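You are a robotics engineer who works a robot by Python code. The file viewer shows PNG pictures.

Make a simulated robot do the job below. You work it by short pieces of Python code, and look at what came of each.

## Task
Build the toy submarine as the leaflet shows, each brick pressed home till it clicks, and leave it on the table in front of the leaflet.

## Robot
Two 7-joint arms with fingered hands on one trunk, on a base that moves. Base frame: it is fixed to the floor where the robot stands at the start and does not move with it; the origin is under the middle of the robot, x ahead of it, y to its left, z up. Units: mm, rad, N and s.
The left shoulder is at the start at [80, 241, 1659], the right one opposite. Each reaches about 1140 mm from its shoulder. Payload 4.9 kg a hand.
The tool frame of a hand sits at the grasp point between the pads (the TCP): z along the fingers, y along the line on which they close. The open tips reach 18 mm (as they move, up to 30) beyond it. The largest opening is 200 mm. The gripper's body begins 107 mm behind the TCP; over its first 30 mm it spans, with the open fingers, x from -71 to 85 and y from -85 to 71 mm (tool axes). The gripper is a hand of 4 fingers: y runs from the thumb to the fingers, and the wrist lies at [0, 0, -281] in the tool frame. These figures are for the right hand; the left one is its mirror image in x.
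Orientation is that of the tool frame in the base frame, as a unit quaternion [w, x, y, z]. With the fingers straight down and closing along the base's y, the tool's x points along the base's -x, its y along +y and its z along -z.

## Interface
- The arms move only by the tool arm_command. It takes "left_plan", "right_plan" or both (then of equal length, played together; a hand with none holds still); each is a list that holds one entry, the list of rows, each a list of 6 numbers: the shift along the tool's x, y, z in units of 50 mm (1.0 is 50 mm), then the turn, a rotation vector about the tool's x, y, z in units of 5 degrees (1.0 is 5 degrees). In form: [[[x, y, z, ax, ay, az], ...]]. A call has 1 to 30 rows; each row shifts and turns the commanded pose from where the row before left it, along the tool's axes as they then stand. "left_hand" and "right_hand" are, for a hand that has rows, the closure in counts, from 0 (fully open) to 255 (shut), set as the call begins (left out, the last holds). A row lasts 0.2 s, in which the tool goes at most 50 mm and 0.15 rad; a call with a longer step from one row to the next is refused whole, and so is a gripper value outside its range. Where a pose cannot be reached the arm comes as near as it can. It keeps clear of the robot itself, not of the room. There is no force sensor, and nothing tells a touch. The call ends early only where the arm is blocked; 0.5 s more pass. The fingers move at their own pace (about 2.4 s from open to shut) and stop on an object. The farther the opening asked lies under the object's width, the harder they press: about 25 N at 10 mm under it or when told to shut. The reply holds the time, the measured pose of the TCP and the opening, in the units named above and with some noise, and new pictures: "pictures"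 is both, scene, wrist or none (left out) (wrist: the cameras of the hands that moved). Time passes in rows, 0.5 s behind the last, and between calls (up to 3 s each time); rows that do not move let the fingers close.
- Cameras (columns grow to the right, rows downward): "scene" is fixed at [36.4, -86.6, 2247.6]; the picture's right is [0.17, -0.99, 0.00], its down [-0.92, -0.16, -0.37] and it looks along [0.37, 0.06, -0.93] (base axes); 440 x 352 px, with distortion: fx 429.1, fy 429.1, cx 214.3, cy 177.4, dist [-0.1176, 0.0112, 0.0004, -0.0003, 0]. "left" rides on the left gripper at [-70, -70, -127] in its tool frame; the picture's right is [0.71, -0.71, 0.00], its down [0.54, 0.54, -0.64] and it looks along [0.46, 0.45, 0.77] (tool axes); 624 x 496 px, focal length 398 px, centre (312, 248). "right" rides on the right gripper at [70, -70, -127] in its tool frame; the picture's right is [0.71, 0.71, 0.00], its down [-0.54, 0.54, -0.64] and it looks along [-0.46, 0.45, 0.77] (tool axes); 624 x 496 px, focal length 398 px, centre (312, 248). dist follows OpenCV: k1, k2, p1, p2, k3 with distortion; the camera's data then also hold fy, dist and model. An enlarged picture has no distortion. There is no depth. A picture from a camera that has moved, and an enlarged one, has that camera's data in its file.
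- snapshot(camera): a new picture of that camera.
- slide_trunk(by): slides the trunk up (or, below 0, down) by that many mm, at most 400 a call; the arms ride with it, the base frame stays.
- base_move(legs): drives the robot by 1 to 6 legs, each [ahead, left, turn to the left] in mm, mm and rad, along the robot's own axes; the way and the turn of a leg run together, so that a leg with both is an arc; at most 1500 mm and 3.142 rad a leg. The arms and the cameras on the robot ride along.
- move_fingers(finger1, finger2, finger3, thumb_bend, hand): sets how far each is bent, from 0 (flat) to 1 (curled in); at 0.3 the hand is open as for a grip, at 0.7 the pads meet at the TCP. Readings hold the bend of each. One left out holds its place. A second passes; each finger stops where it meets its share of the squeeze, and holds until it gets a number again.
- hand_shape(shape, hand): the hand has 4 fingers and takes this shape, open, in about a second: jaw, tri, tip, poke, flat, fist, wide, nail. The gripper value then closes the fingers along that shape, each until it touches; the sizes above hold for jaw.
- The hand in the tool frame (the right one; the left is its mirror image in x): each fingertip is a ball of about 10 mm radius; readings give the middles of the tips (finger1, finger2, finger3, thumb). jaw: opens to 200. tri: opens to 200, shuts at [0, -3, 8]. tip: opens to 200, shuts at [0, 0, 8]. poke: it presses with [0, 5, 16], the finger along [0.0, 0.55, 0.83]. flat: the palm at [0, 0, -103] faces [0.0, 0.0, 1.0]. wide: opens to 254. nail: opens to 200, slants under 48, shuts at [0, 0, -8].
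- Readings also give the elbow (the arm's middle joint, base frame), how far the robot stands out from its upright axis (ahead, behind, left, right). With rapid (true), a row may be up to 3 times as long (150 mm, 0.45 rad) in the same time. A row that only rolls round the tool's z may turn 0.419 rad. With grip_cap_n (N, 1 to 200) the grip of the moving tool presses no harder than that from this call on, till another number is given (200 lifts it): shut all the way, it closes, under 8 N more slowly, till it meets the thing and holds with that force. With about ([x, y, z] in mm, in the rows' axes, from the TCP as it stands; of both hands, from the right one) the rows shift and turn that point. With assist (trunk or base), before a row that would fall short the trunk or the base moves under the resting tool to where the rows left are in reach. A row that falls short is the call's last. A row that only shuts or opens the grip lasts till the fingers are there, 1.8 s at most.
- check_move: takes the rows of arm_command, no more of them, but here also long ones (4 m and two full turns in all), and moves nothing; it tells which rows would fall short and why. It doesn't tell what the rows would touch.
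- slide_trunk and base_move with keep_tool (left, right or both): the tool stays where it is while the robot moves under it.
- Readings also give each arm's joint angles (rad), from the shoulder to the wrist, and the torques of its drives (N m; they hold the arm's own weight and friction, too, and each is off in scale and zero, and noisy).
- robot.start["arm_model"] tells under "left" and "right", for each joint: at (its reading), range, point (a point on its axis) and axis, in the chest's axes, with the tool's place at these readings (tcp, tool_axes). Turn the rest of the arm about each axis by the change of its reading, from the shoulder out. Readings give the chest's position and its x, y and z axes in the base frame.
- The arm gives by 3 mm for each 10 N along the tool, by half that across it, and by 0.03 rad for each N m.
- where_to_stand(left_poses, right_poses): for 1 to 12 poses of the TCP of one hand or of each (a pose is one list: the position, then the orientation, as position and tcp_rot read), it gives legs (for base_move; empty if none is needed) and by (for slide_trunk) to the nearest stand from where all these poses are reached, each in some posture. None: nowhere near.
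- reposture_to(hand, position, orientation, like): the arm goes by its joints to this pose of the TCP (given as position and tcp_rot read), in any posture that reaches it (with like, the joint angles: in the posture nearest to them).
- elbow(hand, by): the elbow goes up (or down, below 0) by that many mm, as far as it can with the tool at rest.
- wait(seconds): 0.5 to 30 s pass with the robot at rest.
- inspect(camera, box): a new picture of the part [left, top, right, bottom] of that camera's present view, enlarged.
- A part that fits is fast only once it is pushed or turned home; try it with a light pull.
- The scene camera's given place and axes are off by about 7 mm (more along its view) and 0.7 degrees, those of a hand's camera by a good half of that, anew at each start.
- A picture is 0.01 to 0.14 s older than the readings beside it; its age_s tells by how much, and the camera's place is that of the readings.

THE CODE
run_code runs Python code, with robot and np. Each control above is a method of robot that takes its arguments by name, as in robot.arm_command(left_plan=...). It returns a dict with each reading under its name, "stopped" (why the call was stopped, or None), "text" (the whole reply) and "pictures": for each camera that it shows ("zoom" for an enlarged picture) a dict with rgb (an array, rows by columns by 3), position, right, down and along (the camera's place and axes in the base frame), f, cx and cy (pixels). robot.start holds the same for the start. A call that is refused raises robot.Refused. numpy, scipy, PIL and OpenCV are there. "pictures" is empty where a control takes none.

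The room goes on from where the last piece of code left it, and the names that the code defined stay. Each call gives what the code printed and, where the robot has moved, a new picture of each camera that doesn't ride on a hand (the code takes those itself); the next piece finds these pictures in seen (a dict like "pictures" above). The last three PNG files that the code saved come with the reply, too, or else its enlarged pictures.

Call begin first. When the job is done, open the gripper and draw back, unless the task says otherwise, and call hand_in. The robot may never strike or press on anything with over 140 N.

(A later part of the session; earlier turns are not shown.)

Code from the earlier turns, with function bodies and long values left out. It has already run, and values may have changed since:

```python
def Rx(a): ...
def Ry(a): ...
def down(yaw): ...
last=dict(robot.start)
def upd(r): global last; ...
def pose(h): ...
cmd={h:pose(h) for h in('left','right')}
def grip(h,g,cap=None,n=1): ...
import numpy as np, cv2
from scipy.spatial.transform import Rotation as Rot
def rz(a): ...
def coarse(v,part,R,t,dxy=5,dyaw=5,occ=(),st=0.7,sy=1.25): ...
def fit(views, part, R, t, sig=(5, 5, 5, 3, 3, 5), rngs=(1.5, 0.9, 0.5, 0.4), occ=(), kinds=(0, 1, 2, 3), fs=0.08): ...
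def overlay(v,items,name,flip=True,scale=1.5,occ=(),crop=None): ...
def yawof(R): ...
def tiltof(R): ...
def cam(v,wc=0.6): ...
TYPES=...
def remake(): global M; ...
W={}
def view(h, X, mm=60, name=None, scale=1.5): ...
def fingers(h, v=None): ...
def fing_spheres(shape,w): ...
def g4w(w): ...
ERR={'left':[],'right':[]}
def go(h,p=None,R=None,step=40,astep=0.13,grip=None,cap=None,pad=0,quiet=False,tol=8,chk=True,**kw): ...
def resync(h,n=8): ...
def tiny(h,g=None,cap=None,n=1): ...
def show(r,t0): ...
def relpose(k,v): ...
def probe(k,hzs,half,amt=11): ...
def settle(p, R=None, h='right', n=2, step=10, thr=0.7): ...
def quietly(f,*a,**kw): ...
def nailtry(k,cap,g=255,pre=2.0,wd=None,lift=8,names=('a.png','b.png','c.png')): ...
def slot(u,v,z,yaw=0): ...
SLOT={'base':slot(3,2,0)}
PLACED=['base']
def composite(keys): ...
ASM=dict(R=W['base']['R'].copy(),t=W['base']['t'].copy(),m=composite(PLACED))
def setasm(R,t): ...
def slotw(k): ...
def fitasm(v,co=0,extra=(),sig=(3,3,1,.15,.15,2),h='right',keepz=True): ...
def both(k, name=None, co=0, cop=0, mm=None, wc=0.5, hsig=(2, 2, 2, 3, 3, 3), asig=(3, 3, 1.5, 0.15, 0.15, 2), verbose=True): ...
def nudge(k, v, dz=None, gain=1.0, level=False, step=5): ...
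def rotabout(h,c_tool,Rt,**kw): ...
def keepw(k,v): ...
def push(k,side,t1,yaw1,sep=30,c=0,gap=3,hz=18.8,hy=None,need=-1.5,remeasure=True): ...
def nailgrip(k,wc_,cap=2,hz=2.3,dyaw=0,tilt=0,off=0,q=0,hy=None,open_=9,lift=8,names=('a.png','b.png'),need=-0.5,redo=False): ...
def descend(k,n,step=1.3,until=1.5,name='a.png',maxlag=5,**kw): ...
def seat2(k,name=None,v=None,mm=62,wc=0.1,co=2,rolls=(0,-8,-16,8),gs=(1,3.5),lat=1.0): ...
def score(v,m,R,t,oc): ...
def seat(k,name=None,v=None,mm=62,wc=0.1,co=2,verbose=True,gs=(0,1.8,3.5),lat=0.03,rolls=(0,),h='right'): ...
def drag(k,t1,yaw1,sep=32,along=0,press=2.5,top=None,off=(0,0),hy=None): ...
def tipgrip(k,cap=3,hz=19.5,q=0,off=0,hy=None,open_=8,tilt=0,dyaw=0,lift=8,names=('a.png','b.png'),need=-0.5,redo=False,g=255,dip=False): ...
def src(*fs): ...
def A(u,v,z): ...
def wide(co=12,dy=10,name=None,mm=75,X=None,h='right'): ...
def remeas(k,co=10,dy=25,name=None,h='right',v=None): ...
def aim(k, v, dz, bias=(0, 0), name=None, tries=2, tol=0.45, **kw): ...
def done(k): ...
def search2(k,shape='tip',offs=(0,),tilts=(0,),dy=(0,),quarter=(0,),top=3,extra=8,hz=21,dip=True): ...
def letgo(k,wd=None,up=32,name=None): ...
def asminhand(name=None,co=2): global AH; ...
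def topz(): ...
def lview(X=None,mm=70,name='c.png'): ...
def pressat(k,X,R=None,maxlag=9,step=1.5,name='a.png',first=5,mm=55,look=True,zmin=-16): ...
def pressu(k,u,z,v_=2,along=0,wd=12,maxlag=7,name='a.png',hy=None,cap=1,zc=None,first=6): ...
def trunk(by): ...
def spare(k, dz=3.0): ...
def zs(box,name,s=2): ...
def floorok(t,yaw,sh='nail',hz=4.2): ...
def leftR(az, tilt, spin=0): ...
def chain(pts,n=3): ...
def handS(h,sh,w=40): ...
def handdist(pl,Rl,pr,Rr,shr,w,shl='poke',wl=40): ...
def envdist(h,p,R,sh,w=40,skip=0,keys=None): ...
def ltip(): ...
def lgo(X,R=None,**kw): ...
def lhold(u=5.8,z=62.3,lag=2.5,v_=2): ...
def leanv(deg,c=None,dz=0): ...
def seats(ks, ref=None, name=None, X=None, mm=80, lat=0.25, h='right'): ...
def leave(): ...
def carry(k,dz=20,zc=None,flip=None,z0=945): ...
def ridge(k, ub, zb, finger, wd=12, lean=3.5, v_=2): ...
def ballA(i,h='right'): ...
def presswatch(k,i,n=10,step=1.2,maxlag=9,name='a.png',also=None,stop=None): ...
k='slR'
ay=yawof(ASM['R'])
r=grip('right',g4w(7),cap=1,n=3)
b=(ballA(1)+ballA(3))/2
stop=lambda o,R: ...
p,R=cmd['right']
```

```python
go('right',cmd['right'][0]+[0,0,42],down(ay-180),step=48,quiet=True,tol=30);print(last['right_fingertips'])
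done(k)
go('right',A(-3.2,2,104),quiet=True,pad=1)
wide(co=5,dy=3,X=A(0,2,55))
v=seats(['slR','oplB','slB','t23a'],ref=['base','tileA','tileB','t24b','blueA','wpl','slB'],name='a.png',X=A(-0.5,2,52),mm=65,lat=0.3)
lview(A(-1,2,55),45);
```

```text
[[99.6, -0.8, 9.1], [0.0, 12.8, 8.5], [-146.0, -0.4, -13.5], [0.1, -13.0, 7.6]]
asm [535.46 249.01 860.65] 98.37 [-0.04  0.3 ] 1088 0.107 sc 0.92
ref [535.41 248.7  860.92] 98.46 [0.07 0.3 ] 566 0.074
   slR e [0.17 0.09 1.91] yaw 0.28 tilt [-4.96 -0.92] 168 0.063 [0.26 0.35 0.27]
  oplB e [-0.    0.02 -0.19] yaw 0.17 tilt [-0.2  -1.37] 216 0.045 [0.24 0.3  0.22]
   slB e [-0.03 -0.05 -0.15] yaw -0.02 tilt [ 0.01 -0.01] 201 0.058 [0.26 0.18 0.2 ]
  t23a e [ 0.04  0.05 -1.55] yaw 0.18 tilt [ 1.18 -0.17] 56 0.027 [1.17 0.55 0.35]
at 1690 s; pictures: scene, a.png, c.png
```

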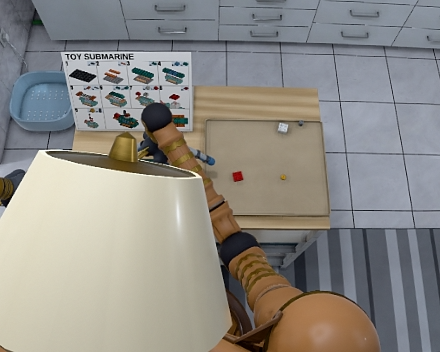

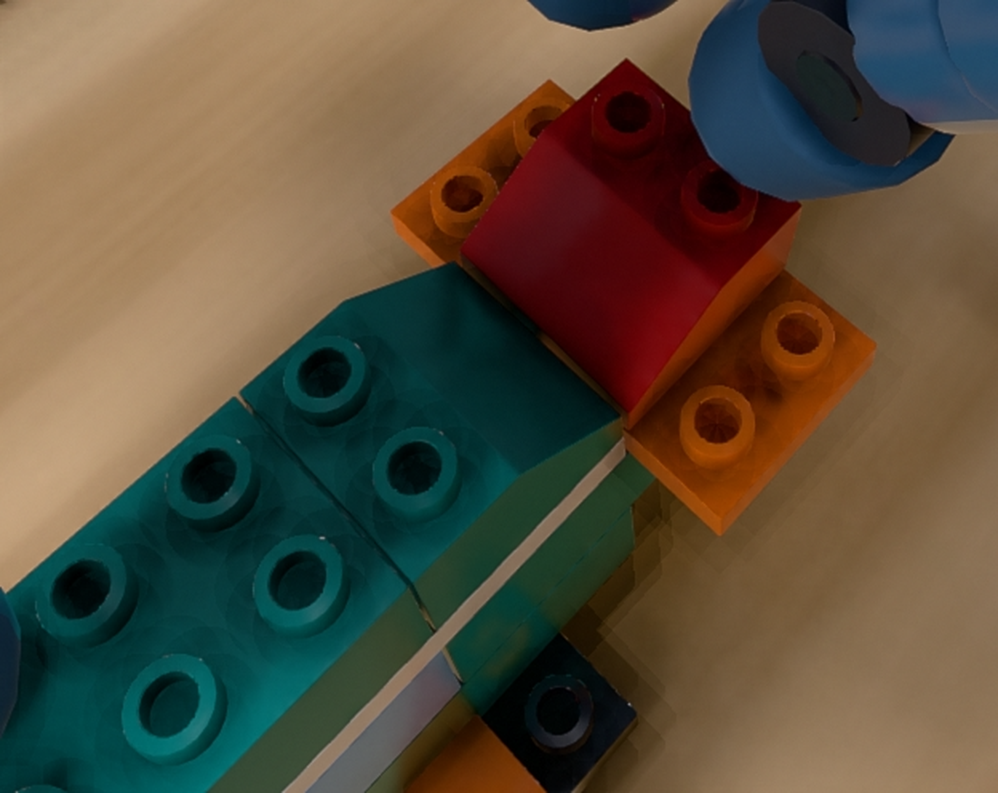

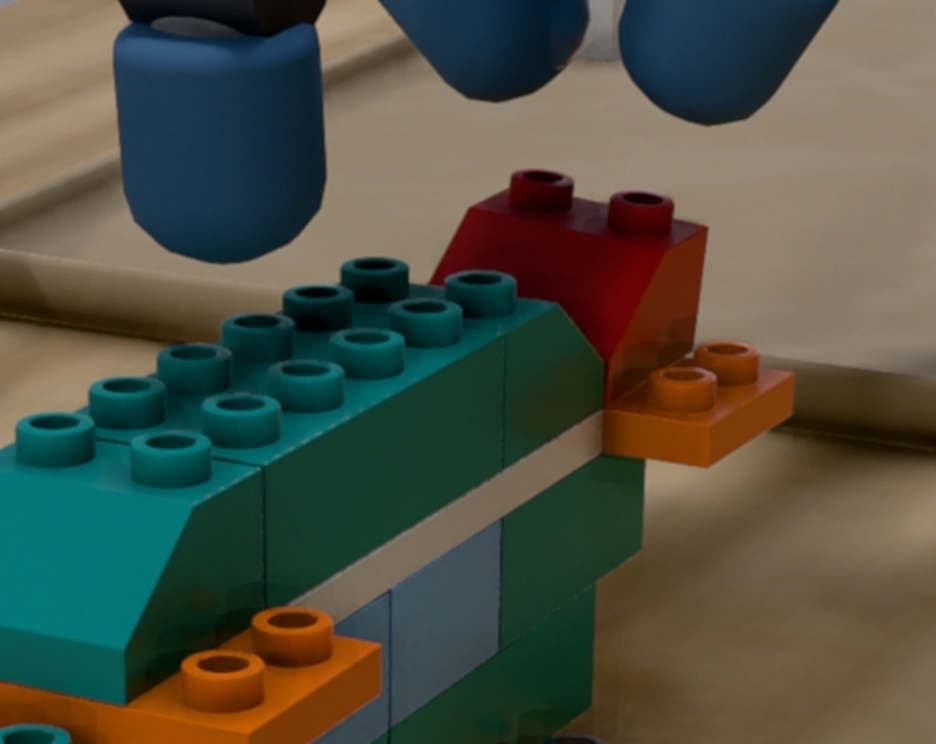

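```python
def tripod(ub,zb,lean=0.3,roll=3,bend=None,vb=2):
    ay=yawof(ASM['R'])
    if bend: upd(robot.move_fingers(finger1=bend,hand='right'));upd(robot.wait(seconds=1.5));print(last['right_fingertips'])
    R=Rot.from_rotvec(ASM['R']@np.radians([roll,lean,0])).as_matrix()@down(ay-180);p=A(ub,vb,zb)-R@[0,0,8]
    go('right',p+[0,0,14],R,step=15,quiet=True);settle(p+[0,0,7],R)
    v=cam(view('right',A(0,2,55),70),0.0);Ra,ta,i=fitasm(v,2);b=(ballA(1)+ballA(3))/2
    go('right',cmd['right'][0]+ASM['R']@np.array([(ub-b[0])*16,(vb-b[1])*16,zb+2-b[2]]),quiet=True,pad=1);print(ballA(0),ballA(1),ballA(3))
tripod(-1.68,83.5,bend=0.315)
stop=lambda o,R:np.abs(tiltof(R)).max()>3 or o['oplB'][1][1]<-3.6 or (o['slR'][0][2]-o['oplB'][0][2]<0.3 and abs(o['slR'][1][0])<1)
presswatch(k,1,n=10,step=1.2,maxlag=9,also='oplB',stop=stop);print(ballA(0),ballA(1),ballA(3),last['right_fingertips'],ERR['right'][-1])
```

```text
[[107.2, -0.7, 7.8], [0.0, 12.8, 8.5], [-146.0, -0.4, -13.5], [0.1, -13.0, 7.6]]
[ 4.92  1.97 86.4 ] [-1.79  1.18 85.29] [-1.77  2.79 87.44]
lag 0.2 ball [-1.65  1.28 82.49] | slR [-0.4   0.3   2.54] [-1.07  3.31] oplB [ 0.02 -0.05 -0.56] [-0.44 -1.81] | asm [535.  248.8] [-0.1   0.28]
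lag 0.7 ball [-1.68  1.29 81.79] | slR [-0.1  -0.24  2.46] [-1.88  1.59] oplB [ 0.01  0.   -0.47] [-0.39 -1.87] | asm [535.3 248.5] [-0.    0.24]
lag 2.2 ball [-1.67  1.26 82.01] | slR [-0.07 -0.23  2.59] [-1.96  1.73] oplB [ 0.    0.04 -0.35] [-0.35 -1.78] | asm [535.9 248.4] [0.19 0.36]
lag 3.2 ball [-1.67  1.24 83.12] | slR [-0.24 -0.2   2.29] [-1.63  1.93] oplB [ 0.04  0.02 -0.41] [-0.33 -1.85] | asm [535.3 248.1] [-0.04  0.34]
lag 4.0 ball [-1.61  1.29 83.17] | slR [ 0.04 -0.15  2.14] [-2.99  0.29] oplB [ 0.06  0.04 -0.25] [-0.23 -1.73] | asm [535.3 248.5] [0.05 0.36]
lag 2.8 ball [-1.6   1.37 82.07] | slR [-0.04 -0.23  2.16] [-1.79  1.01] oplB [ 0.1  -0.02 -0.56] [-0.24 -1.95] | asm [534.6 248.5] [0.03 0.32]
lag 5.3 ball [-1.61  1.36 83.45] | slR [ 0.03 -0.23  2.54] [-2.3   1.79] oplB [ 0.04  0.02 -0.4 ] [-0.36 -1.68] | asm [535.4 248. ] [-0.13  0.3 ]
lag 5.4 ball [-1.68  1.33 81.97] | slR [ 0.1  -0.19  2.42] [-1.7   1.13] oplB [ 0.06  0.04 -0.27] [-0.25 -1.26] | asm [534.7 249.1] [-0.02  0.38]
lag 6.3 ball [-1.71  1.33 82.79] | slR [-0.08 -0.25  2.37] [-1.48  2.5 ] oplB [ 0.08  0.02 -0.37] [-0.15 -1.47] | asm [534.7 249.2] [-0.09  0.35]
lag 6.9 ball [-1.67  1.35 82.17] | slR [-0.04 -0.2   2.45] [-1.56  2.39] oplB [ 0.05  0.03 -0.32] [-0.23 -1.44] | asm [534.9 248.9] [0.04 0.39]
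[ 5.14  1.89 80.61] [-1.67  1.35 82.17] [-1.55  2.71 80.52] [[107.2, -0.5, 8.8], [-1.6, 8.6, 4.9], [-146.0, -0.4, -13.5], [0.1, -13.0, 7.6]] [ 1.62  3.    6.88  1.33 -0.12 -0.13]
at 1702 s; pictures: scene, a.png
```

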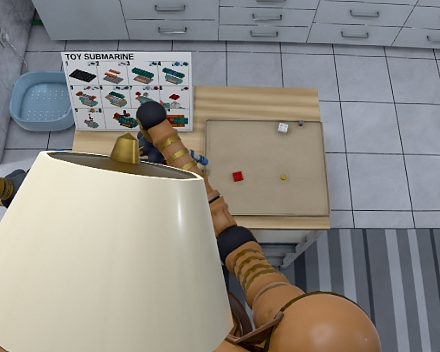

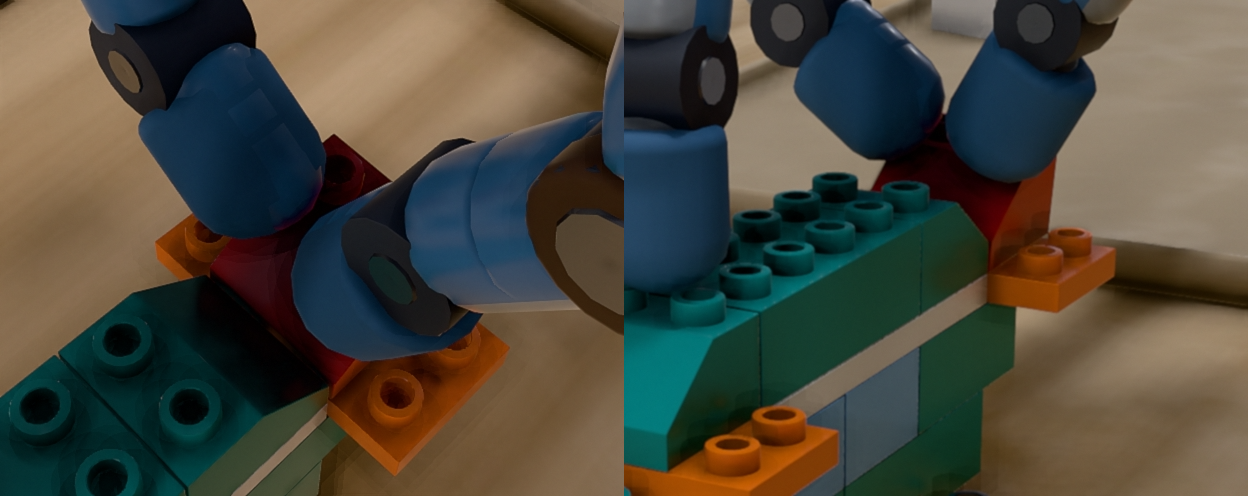

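```python
def rollu(deg,c,dz=0):
    p,R=cmd['right'];dR=Rot.from_rotvec(ASM['R'][:,0]*np.radians(deg)).as_matrix();go('right',c+dR@(p-c)+[0,0,dz],dR@R,quiet=True,pad=1,tol=30)
for i in range(3):
    p,R=cmd['right'];rollu(2.5,p+R@np.array(last['right_fingertips'][3]))
    presswatch(k,1,n=1,step=0.5,maxlag=12,also='oplB');print('  ',ballA(3),last['right_fingertips'][1],last['right_fingertips'][3])
    if ballA(1)[2]<80.3:break
```

```text
lag 6.1 ball [-1.61  1.35 79.39] | slR [ 0.01 -0.17  2.45] [-1.48 -0.92] oplB [ 0.01  0.06 -0.26] [-0.25 -2.94] | asm [534.5 248.5] [-0.04  0.39]
   [-1.54  2.71 79.24] [-0.8, 8.8, 5.4] [0.1, -13.0, 7.6]
at 1704 s; pictures: scene, a.png
```

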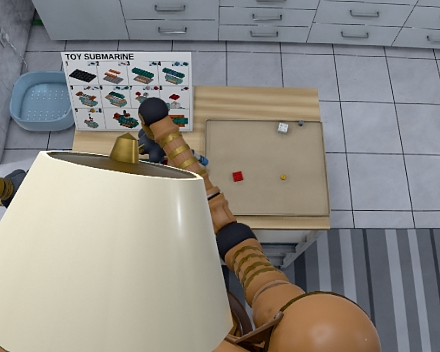

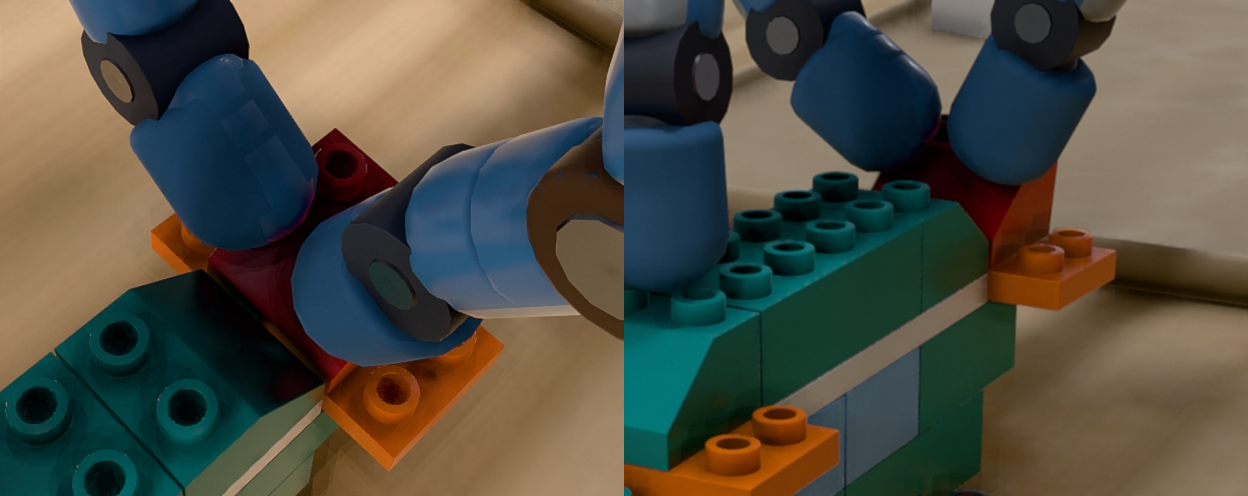

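```python
def tailcheck():
    go('right',cmd['right'][0]+[0,0,36],down(yawof(ASM['R'])-180),step=48,astep=0.149,quiet=True,tol=30)
    go('right',A(-3.6,2,106),quiet=True,pad=1)
    wide(co=6,dy=3,X=A(0,2,55))
    v=seats(['slR','oplB','slB'],ref=['base','tileA','tileB','t24b','blueA','wpl','slB'],name='b.png',X=A(-0.5,2,52),mm=65,lat=0.3)
    lview(A(-1,2,55),40)
tailcheck()
```

```text
asm [534.43 247.96 860.2 ] 98.60 [-0.1  0.3] 1065 0.105 sc 0.89
ref [534.64 248.19 860.79] 98.67 [-0.15  0.34] 615 0.065
   slR e [ 0.58 -0.05  0.96] yaw -0.01 tilt [-4.62  0.53] 152 0.115 [0.33 0.46 0.36]
  oplB e [ 0.06  0.01 -0.33] yaw 0.18 tilt [-0.18 -3.43] 225 0.052 [0.25 0.3  0.21]
   slB e [0.04 0.03 0.03] yaw -0.07 tilt [ 0.02 -0.1 ] 227 0.043 [0.22 0.14 0.19]
at 1705 s; pictures: scene, b.png, c.png
```

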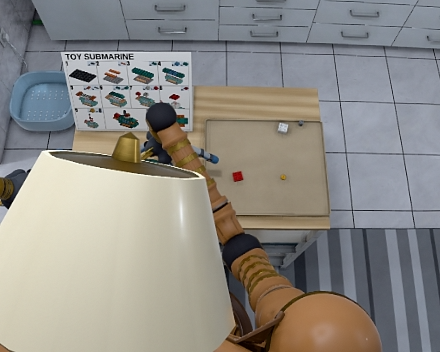

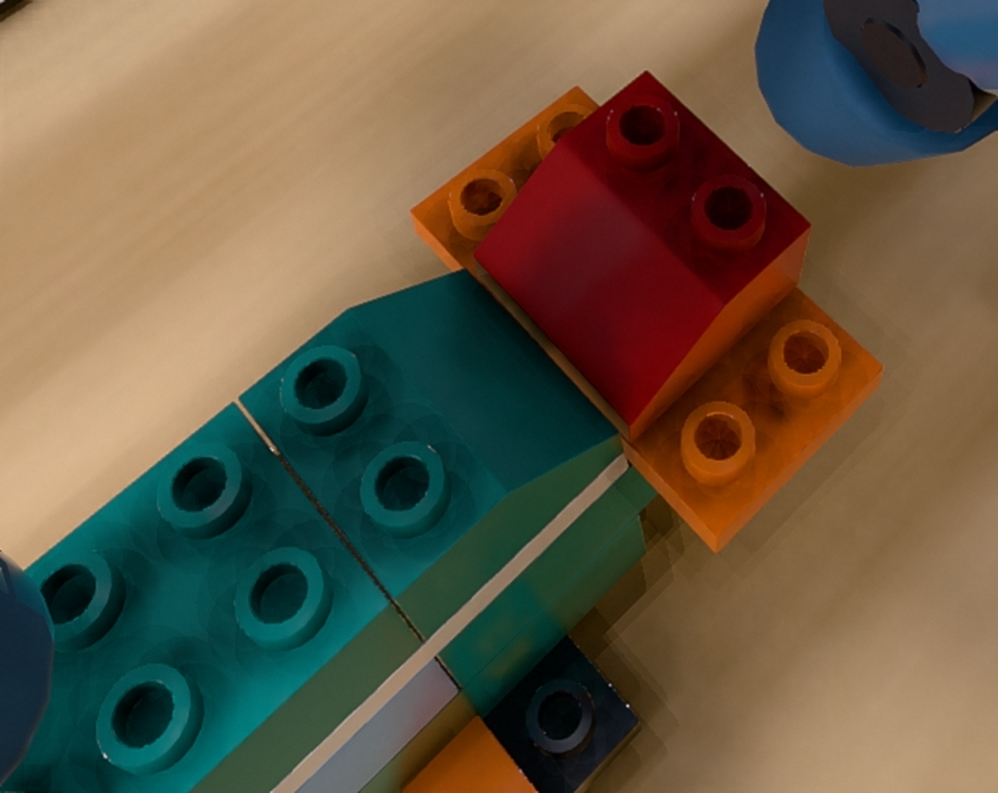

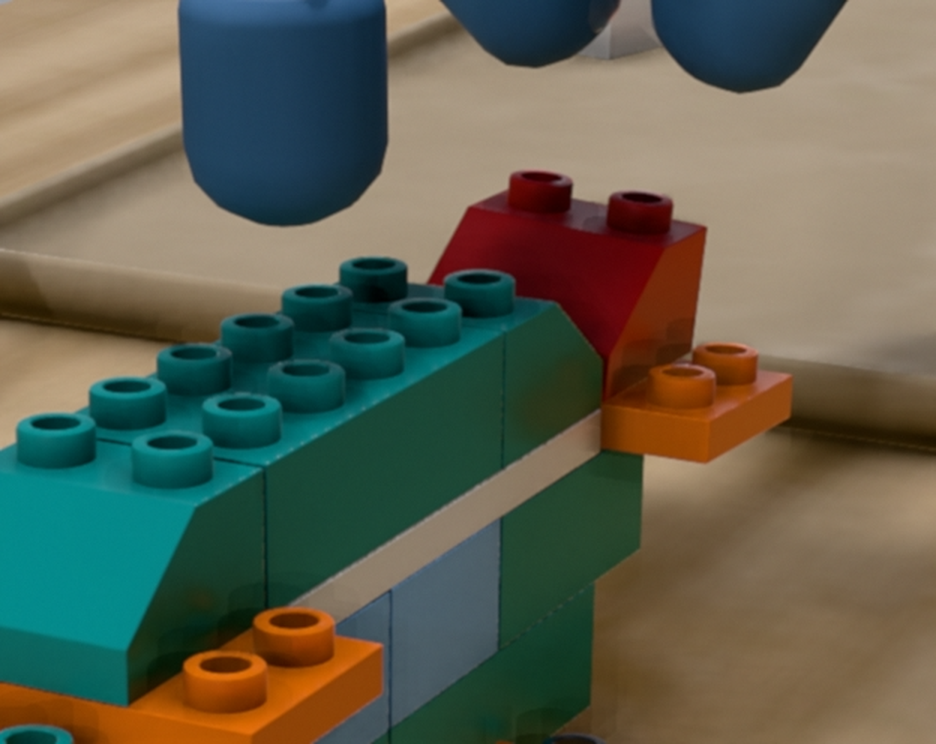

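```python
go('right',A(3.6,2,112),down(yawof(ASM['R'])-180),quiet=True)
upd(robot.move_fingers(finger2=0.05,thumb_bend=0.05,hand='right'));upd(robot.wait(seconds=2));print(last['right_fingertips'])
upd(robot.move_fingers(finger1=0.645,hand='right'));upd(robot.wait(seconds=2))
upd(robot.move_fingers(finger3=0.405,hand='right'));upd(robot.wait(seconds=2.5));print(last['right_fingertips'],last['right_bend'])
lview(A(1,2,85),95);
```

```text
[[103.3, -2.7, 8.2], [-0.7, 90.0, 15.6], [-146.0, -0.4, -13.5], [0.1, -138.9, -8.0]]
[[25.2, -0.1, 7.8], [0.4, 138.3, -10.0], [-94.3, -0.3, 9.3], [0.7, -141.4, -12.7]] [0.64, 0.1, 0.36, 0.03]
at 1716 s; pictures: scene, c.png
```

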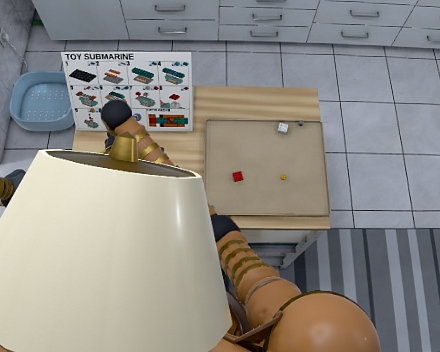

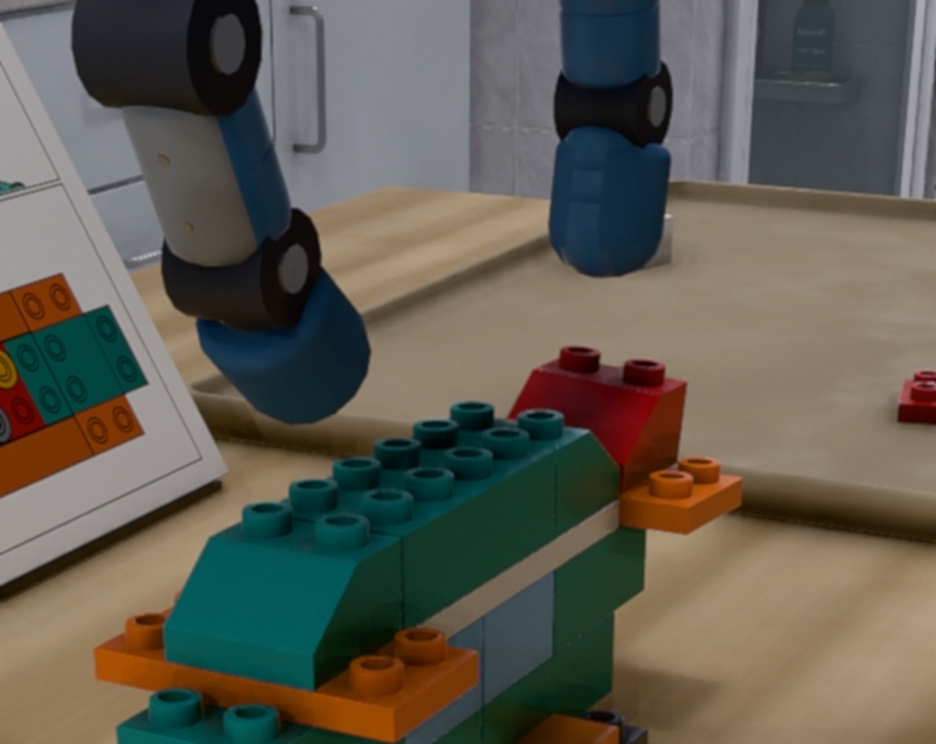

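```python
upd(robot.wait(seconds=1.5));print(last['right_fingertips'])
def tailfit(name=None,mm=60,X=None,verbose=True):
    v=cam(view('right',A(-1,2,55) if X is None else X,mm),0.0);others=[q for q in PLACED if q not in('slR','oplB')];am=composite(others);fo=fingers('right',v)
    po=[('p',M[W[q]['ty']],*slotw(q)) for q in('slR','oplB')]
    R,t=coarse(v,am,ASM['R'],ASM['t'],2,1.2,fo+po);R,t,ia=fit([v],am,R,t,sig=(3,3,2,1,1,2),occ=fo+po,rngs=(1.5,1,.6,.4));setasm(rz(yawof(R)),np.r_[t[:2],ASM['t'][2]])
    out={};items=[]
    for q,starts in(('slR',[(g,a,b) for g,a in((0,0),(1,-2.5),(1.9,-5)) for b in(0,-3.5)]),('oplB',[(0,0,0),(-.3,0,-3.5)])):
        mq=M[W[q]['ty']];Rq,tq=R@SLOT[q][0],t+R@SLOT[q][1];oc=fo+[('p',am,R,t)]+([po[0]] if q=='oplB' else []);best=None
        for g,a,b in starts:
            R0=R@Rx(a)@Ry(b)@SLOT[q][0];Rw,tw,ii=fit([v],mq,R0,tq+R@[b*0.11*(q=='slR'),0,g],sig=(.35,.3,3,4,4,.5),occ=oc,rngs=(1.5,1,.6,.4),fs=0.12);sc=score(v,mq,Rw,tw,oc)-ii['med']
            if best is None or sc>best[0]:best=(sc,Rw,tw,ii)
        out[q]=(R.T@(best[2]-tq),tiltof(R.T@best[1]@SLOT[q][0].T));items.append((mq,best[1],best[2]));out[q+'w']=(R.T@best[1],R.T@(best[2]-t))
        if verbose:print(q,*out[q],best[3]['n'],best[3]['med'],end=' | ')
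    if verbose:print('asm',t[:2].round(1),tiltof(R),ia['med'])
    if name:overlay(v,items,name,occ=fo)
    out['asm']=tiltof(R);return out
go('right',A(3.4,1.9,104),quiet=True,pad=1);o=tailfit('a.png')
Rr,tr=o['slRw'];L=tr+Rr@np.array([0,-11.5,18.9]);print('ridge point',L[0]/16+3,L[1]/16+2,L[2])
```

```text
[[25.2, -0.1, 7.8], [0.4, 138.3, -10.0], [-84.7, 0.1, 7.5], [0.7, -141.4, -12.7]]
slR [-0.4  -0.02  1.26] [-4.57 -1.4 ] 147 0.041 | oplB [ 0.08 -0.   -0.48] [-0.24 -3.29] 210 0.045 | asm [535.2 248.5] [-0.02  0.22] 0.064
ridge point -2.051864574214787 1.3763617576742104 72.2101108768071
at 1718 s; pictures: scene, a.png
```

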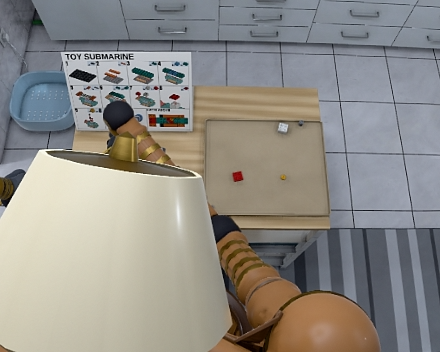

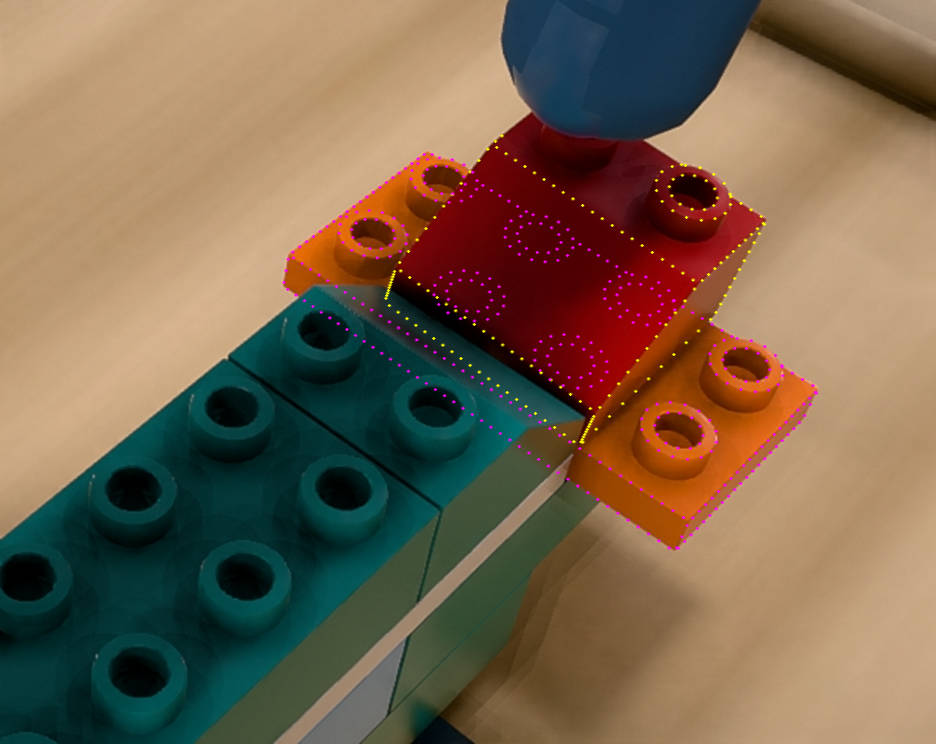

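```python
def twopoint(Xp,Xs_dir,zs,ip=2,is_=0):
    # pose with ball ip at Xp and ball is_ toward the point Xs_dir at height zs (assembly z)
    f=np.array(last['right_fingertips']);d=f[is_]-f[ip];L=np.linalg.norm(d);h=(Xs_dir-Xp)[:2];h/=np.linalg.norm(h);dz=ASM['t'][2]+zs-Xp[2]
    Xs=Xp+np.r_[h*np.sqrt(L*L-dz*dz),dz];R=Rot.align_vectors([Xs-Xp,[0,0,-1]],[d,[0,0,1]],weights=[1000,1])[0].as_matrix()
    return Xp-R@f[ip],R
p,R=twopoint(A(-1.77,1.4,83),A(5,2,82),82.3)
go('right',p+[0,0,12],R,step=10,quiet=True);settle(p+[0,0,6],R);o=tailfit();b=ballA(2);print(b,ballA(0))
go('right',cmd['right'][0]+ASM['R']@np.array([(-1.77-b[0])*16,(1.4-b[1])*16,85-b[2]]),quiet=True,pad=1);print(ballA(2),ballA(0))
def tailpress(n,step=1.2,maxlag=9,plim=-6,ip=2):
    for j in range(n):
        go('right',cmd['right'][0]-[0,0,step],quiet=True,pad=1,tol=30);lag=pose('right')[0][2]-cmd['right'][0][2]
        print('lag %.1f rot %.1f'%(lag,ERR['right'][-1][3]),ballA(ip),ballA(0),end=' ');o=tailfit('a.png')
        if lag>maxlag or o['oplB'][1][1]<plim or abs(o['asm']).max()>3.5:break
    lview(A(-1,2,55),45)
tailpress(7,maxlag=6)
```

```text
slR [-0.35 -0.02  1.24] [-4.63 -1.3 ] 140 0.038 | oplB [ 0.05 -0.04 -0.56] [-0.29 -3.3 ] 197 0.046 | asm [534.8 247.8] [-0.22  0.25] 0.06
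[-1.69  1.41 87.5 ] [ 5.15  2.03 87.2 ]
[-1.83  1.31 87.9 ] [ 5.01  1.93 87.6 ]
lag 0.2 rot 0.2 [-1.79  1.33 85.2 ] [ 5.05  1.95 84.9 ] slR [-0.35 -0.03  1.27] [-4.68 -1.22] 139 0.038 | oplB [ 0.09 -0.03 -0.51] [-0.26 -3.27] 197 0.044 | asm [535.  247.8] [-0.18  0.23] 0.059
lag 1.1 rot 0.2 [-1.81  1.39 84.9 ] [ 5.03  2.01 84.6 ] slR [-0.15  0.06  1.45] [-4.65 -1.32] 136 0.044 | oplB [ 0.09 -0.03 -0.51] [-0.27 -3.22] 196 0.043 | asm [535.1 247.5] [-0.17  0.28] 0.059
lag 1.7 rot 0.2 [-1.73  1.4  84.3 ] [ 5.11  2.03 84.  ] slR [-0.35 -0.04  1.27] [-4.7  -1.19] 136 0.041 | oplB [ 0.09 -0.03 -0.52] [-0.25 -3.24] 193 0.046 | asm [534.7 248. ] [-0.22  0.24] 0.06
lag 2.3 rot 0.2 [-1.9  1.3 83.7] [ 4.94  1.93 83.4 ] slR [-0.35 -0.02  1.26] [-4.68 -1.2 ] 137 0.036 | oplB [ 0.1  -0.01 -0.51] [-0.28 -3.28] 190 0.046 | asm [535.3 247.6] [-0.13  0.23] 0.063
lag 3.2 rot 0.2 [-1.82  1.32 82.23] [ 4.91  1.97 81.99] slR [-0.11  0.06  1.44] [-4.62 -1.37] 131 0.037 | oplB [ 0.07 -0.05 -0.57] [-0.28 -3.28] 185 0.047 | asm [535.4 247.3] [0.22 0.27] 0.062
lag 2.7 rot 0.1 [-1.81  1.3  81.64] [ 5.13  1.89 82.66] slR [-0.35  0.    1.27] [-4.63 -1.81] 135 0.041 | oplB [ 0.13 -0.04 -0.53] [-0.29 -3.88] 190 0.057 | asm [536.3 247.7] [-0.08  0.24] 0.062
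lag 2.6 rot 0.4 [-1.78  1.39 80.56] [ 4.97  2.12 80.97] slR [-0.36 -0.01  1.27] [-4.66 -1.87] 132 0.053 | oplB [ 0.07 -0.05 -0.53] [-0.3  -3.83] 183 0.046 | asm [535.6 246.9] [-0.16  0.27] 0.061
at 1726 s; pictures: scene, a.png, c.png
```

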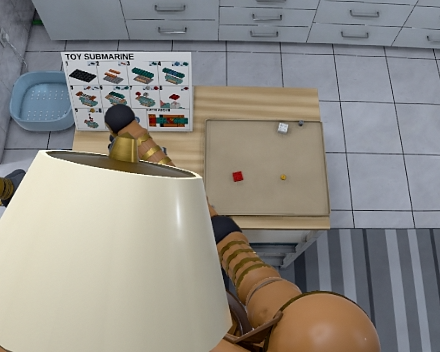

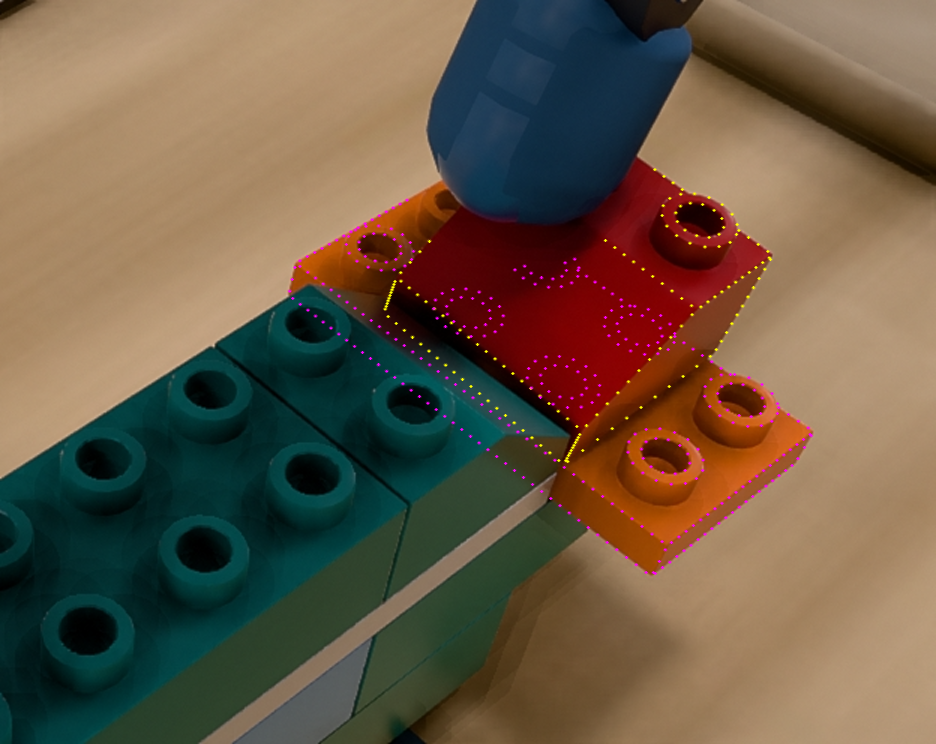

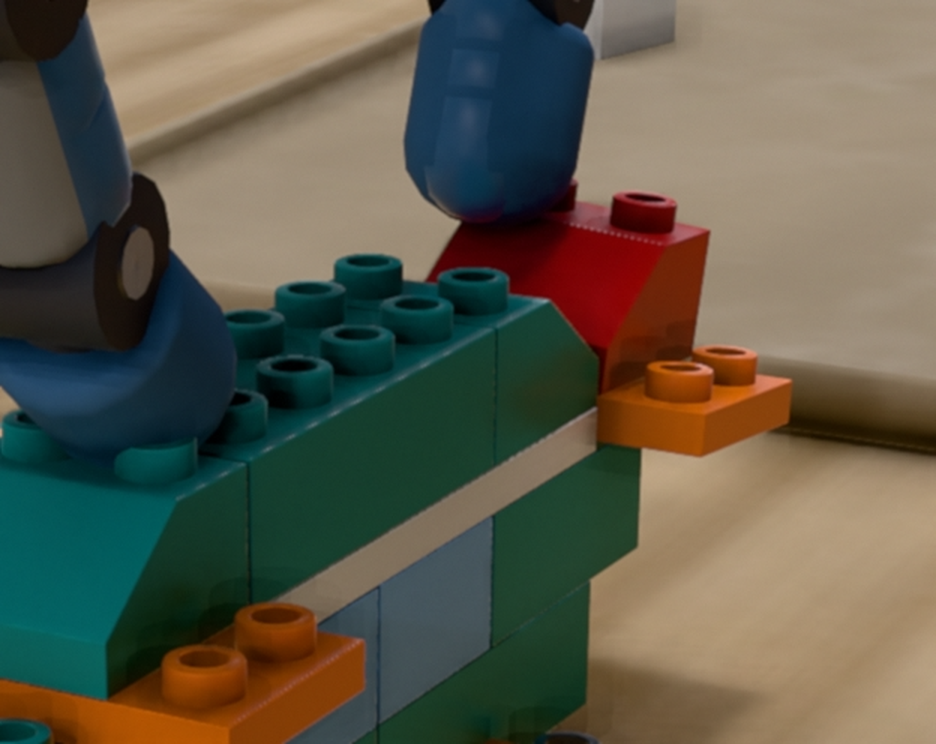

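```python
print(pose('right')[0],cmd['right'][0],ballA(2),ballA(0))
o=tailfit('a.png')
lview(A(-1,2,55),45)
for k in PLACED:print(k,W[k]['ty'],(SLOT[k][1]).round(1),round(yawof(SLOT[k][0])))
print(TYPES)
```

```text
[536.3 254.6 949. ] [536.42 255.62 946.39] [-1.75  1.34 80.56] [ 5.01  2.07 80.97]
slR [-0.53  0.07  1.31] [-4.57 -4.5 ] 136 0.041 | oplB [ 0.09 -0.06 -0.62] [-0.25 -6.41] 186 0.054 | asm [535.3 246.5] [-0.1   0.29] 0.062
base p46 [0. 0. 0.] 0
tileA tile [  0.  -24.    6.4] 0
tileB tile [ 0.  24.   6.4] 0
t24a b24 [-32.    0.    6.4] 0
t24c b24 [32.   0.   6.4] 0
blueA b22 [-16.    0.   25.6] 0
blueB b22 [16.   0.  25.6] 0
t23b b23 [56.   0.  25.6] 0
t23a b23 [-56.    0.   25.6] 0
oplA p24 [48.   0.  44.8] 90
oplB p24 [-80.    0.   44.8] 90
wpl p26 [-16.    0.   44.8] 0
t24b b24 [ 0.   0.  51.2] 0
slA slope [48.   0.  51.2] 0
slB slope [-48.    0.   51.2] 180
slR slope [-80.    0.   51.2] 0
{'b24': ('brick', 4, 2), 'b23': ('brick', 3, 2), 'b22': ('brick', 2, 2), 'p24': ('plate', 4, 2), 'p26': ('plate', 6, 2), 'p22': ('plate', 2, 2), 'p46': ('plate', 6, 4), 'tile': ('tile', 4, 1), 'slope': ('slope', 2, 2), 'round': ('round', 1, 1), 'rplate': ('rplate', 1, 1)}
at 1726 s; pictures: a.png, c.png
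```

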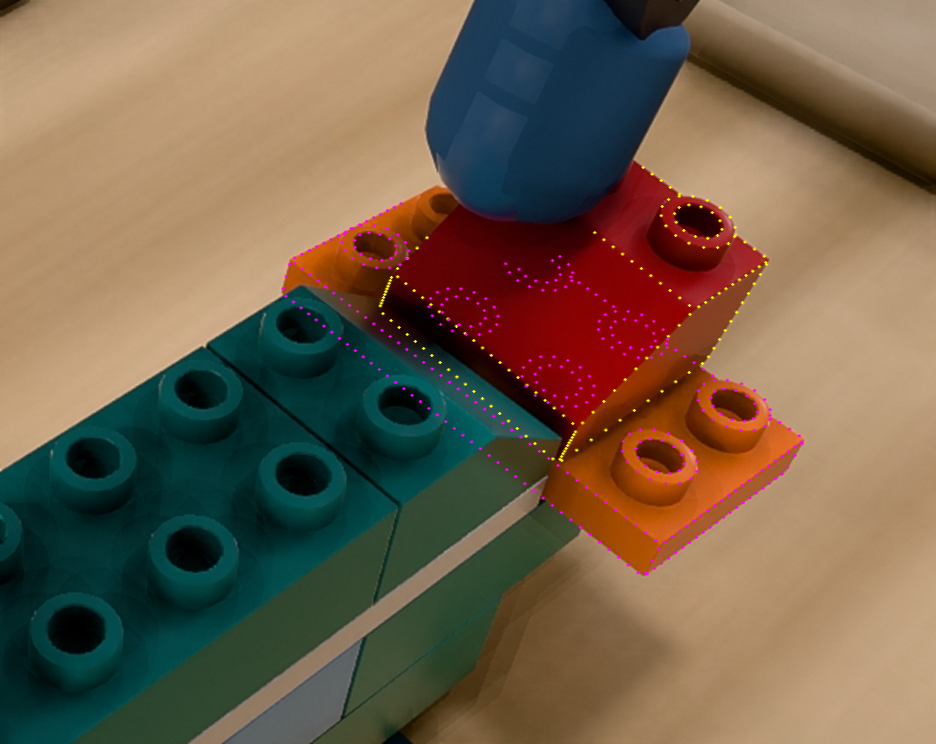

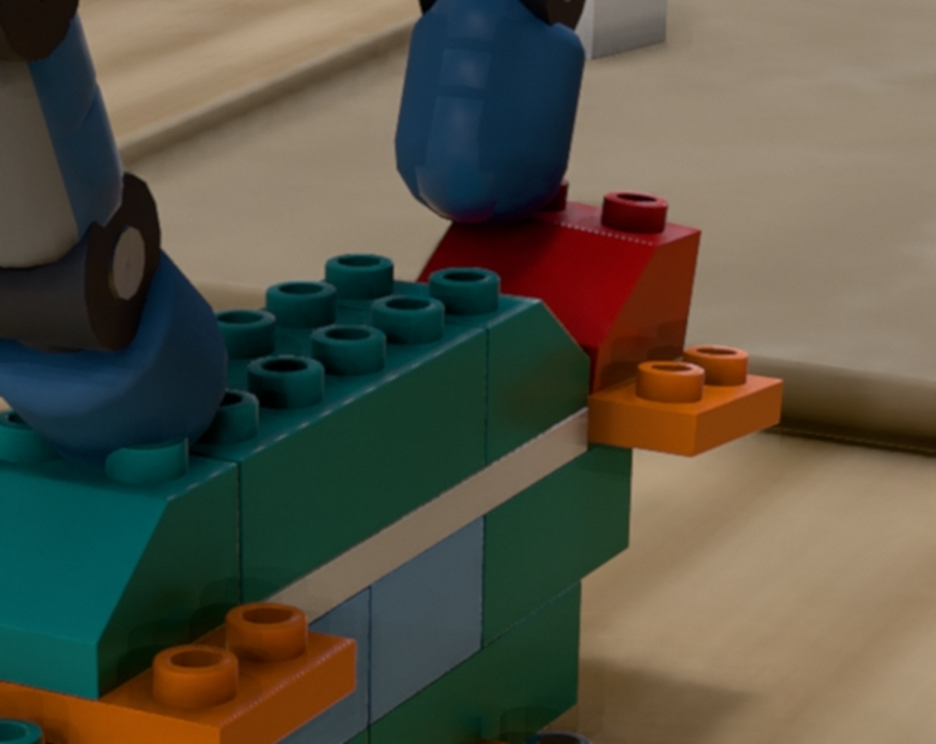

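```python
go('right',cmd['right'][0]+[0,0,36],step=48,quiet=True,tol=30)
tiny('right',cap=15)
upd(robot.move_fingers(finger1=0.30,finger2=0.585,finger3=0.0,thumb_bend=0.585,hand='right'));upd(robot.wait(seconds=3))
print(last['right_fingertips'],last['right_bend'],pose('right')[0],ASM['R'].T@pose('right')[1])
o=tailfit('a.png')
lview(A(-1,2,55),55)
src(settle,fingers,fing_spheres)
```

```text
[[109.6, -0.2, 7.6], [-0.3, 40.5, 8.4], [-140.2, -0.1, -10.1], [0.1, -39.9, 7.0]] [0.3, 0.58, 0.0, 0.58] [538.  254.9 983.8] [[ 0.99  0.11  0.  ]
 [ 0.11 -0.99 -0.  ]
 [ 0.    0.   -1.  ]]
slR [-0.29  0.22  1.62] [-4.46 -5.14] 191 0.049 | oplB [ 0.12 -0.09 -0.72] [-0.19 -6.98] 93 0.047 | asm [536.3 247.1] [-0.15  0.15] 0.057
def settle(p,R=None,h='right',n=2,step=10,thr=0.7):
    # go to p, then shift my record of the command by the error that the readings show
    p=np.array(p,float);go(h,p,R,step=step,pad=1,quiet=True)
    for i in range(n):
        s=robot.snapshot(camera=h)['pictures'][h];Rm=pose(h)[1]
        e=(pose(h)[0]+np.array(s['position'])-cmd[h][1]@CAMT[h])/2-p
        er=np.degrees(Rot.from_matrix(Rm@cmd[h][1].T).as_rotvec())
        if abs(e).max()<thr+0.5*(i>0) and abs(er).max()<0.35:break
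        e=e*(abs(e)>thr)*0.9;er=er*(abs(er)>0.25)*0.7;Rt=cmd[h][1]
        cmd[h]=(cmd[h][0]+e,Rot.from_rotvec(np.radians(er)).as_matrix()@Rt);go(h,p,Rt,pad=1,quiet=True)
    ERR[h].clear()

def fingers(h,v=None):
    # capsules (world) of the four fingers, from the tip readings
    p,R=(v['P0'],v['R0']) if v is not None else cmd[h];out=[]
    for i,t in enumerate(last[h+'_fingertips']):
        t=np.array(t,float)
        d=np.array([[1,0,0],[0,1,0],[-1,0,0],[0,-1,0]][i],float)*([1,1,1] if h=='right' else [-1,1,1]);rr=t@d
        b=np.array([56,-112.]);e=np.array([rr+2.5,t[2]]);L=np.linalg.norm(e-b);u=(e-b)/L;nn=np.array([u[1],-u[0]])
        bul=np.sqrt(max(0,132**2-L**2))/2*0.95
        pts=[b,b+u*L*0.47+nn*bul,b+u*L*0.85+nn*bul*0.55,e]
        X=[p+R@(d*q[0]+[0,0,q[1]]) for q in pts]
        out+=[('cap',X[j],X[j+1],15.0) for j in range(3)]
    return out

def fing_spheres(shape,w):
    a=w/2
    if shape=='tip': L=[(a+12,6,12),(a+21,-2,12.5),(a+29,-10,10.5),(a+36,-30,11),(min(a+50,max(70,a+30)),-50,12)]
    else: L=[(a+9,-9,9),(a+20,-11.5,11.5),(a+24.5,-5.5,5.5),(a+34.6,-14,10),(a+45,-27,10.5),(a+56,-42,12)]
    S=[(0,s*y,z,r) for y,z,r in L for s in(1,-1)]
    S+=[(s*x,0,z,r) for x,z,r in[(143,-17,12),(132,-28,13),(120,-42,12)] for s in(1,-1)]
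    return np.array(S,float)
at 1731 s; pictures: scene, a.png, c.png
```

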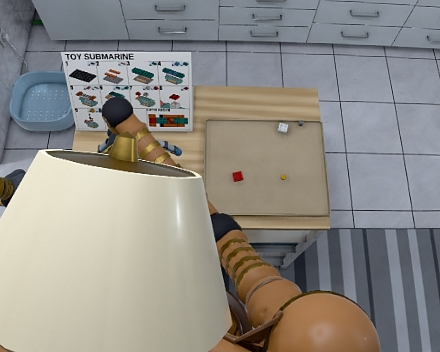

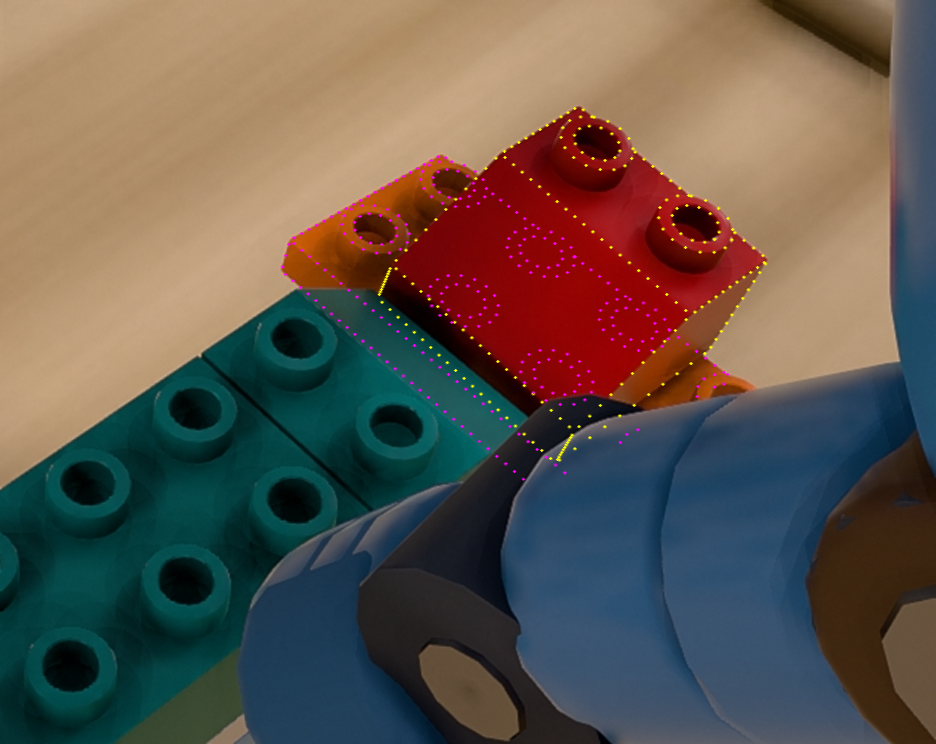

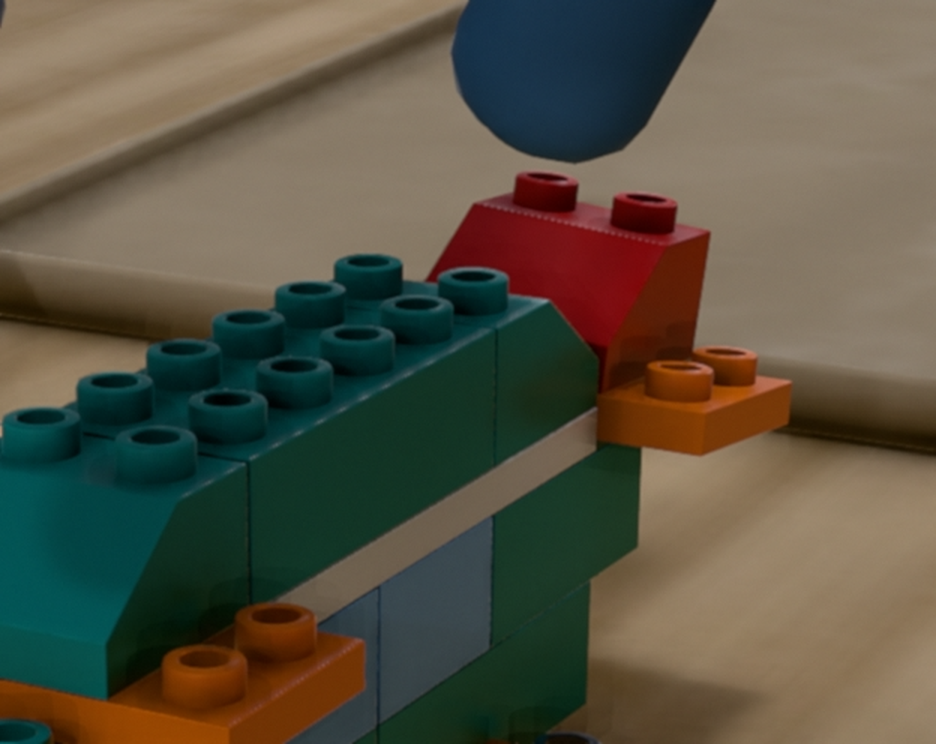

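```python
upd(robot.move_fingers(finger1=0.325,finger2=0.625,thumb_bend=0.625,hand='right'));upd(robot.wait(seconds=2.5))
print(last['right_fingertips'])
ay=yawof(ASM['R']);R=Rot.from_rotvec(ASM['R']@np.radians([0,-8.5,0])).as_matrix()@down(ay-180);p=A(-1.45,2,65.6)-R@[0,0,8]
go('right',p+[0,0,34],R,step=20,quiet=True)
tripod(-1.45,65.6,lean=-8.5,roll=0)
o=tailfit('a.png');lview(A(-1,2,55),55)
```

```text
[[104.9, 0.4, 7.5], [0.7, 29.8, 7.4], [-140.2, -0.1, -10.1], [-0.1, -29.7, 7.8]]
[ 4.94  2.05 83.11] [-1.49  0.2  67.55] [-1.55  3.92 67.11]
slR [-0.58  0.23  1.79] [-4.43 -5.73] 219 0.056 | oplB [-0.02 -0.05 -0.4 ] [-0.28 -6.64] 36 0.033 | asm [535.4 247.3] [0.14 0.32] 0.07
at 1739 s; pictures: scene, a.png, c.png
```

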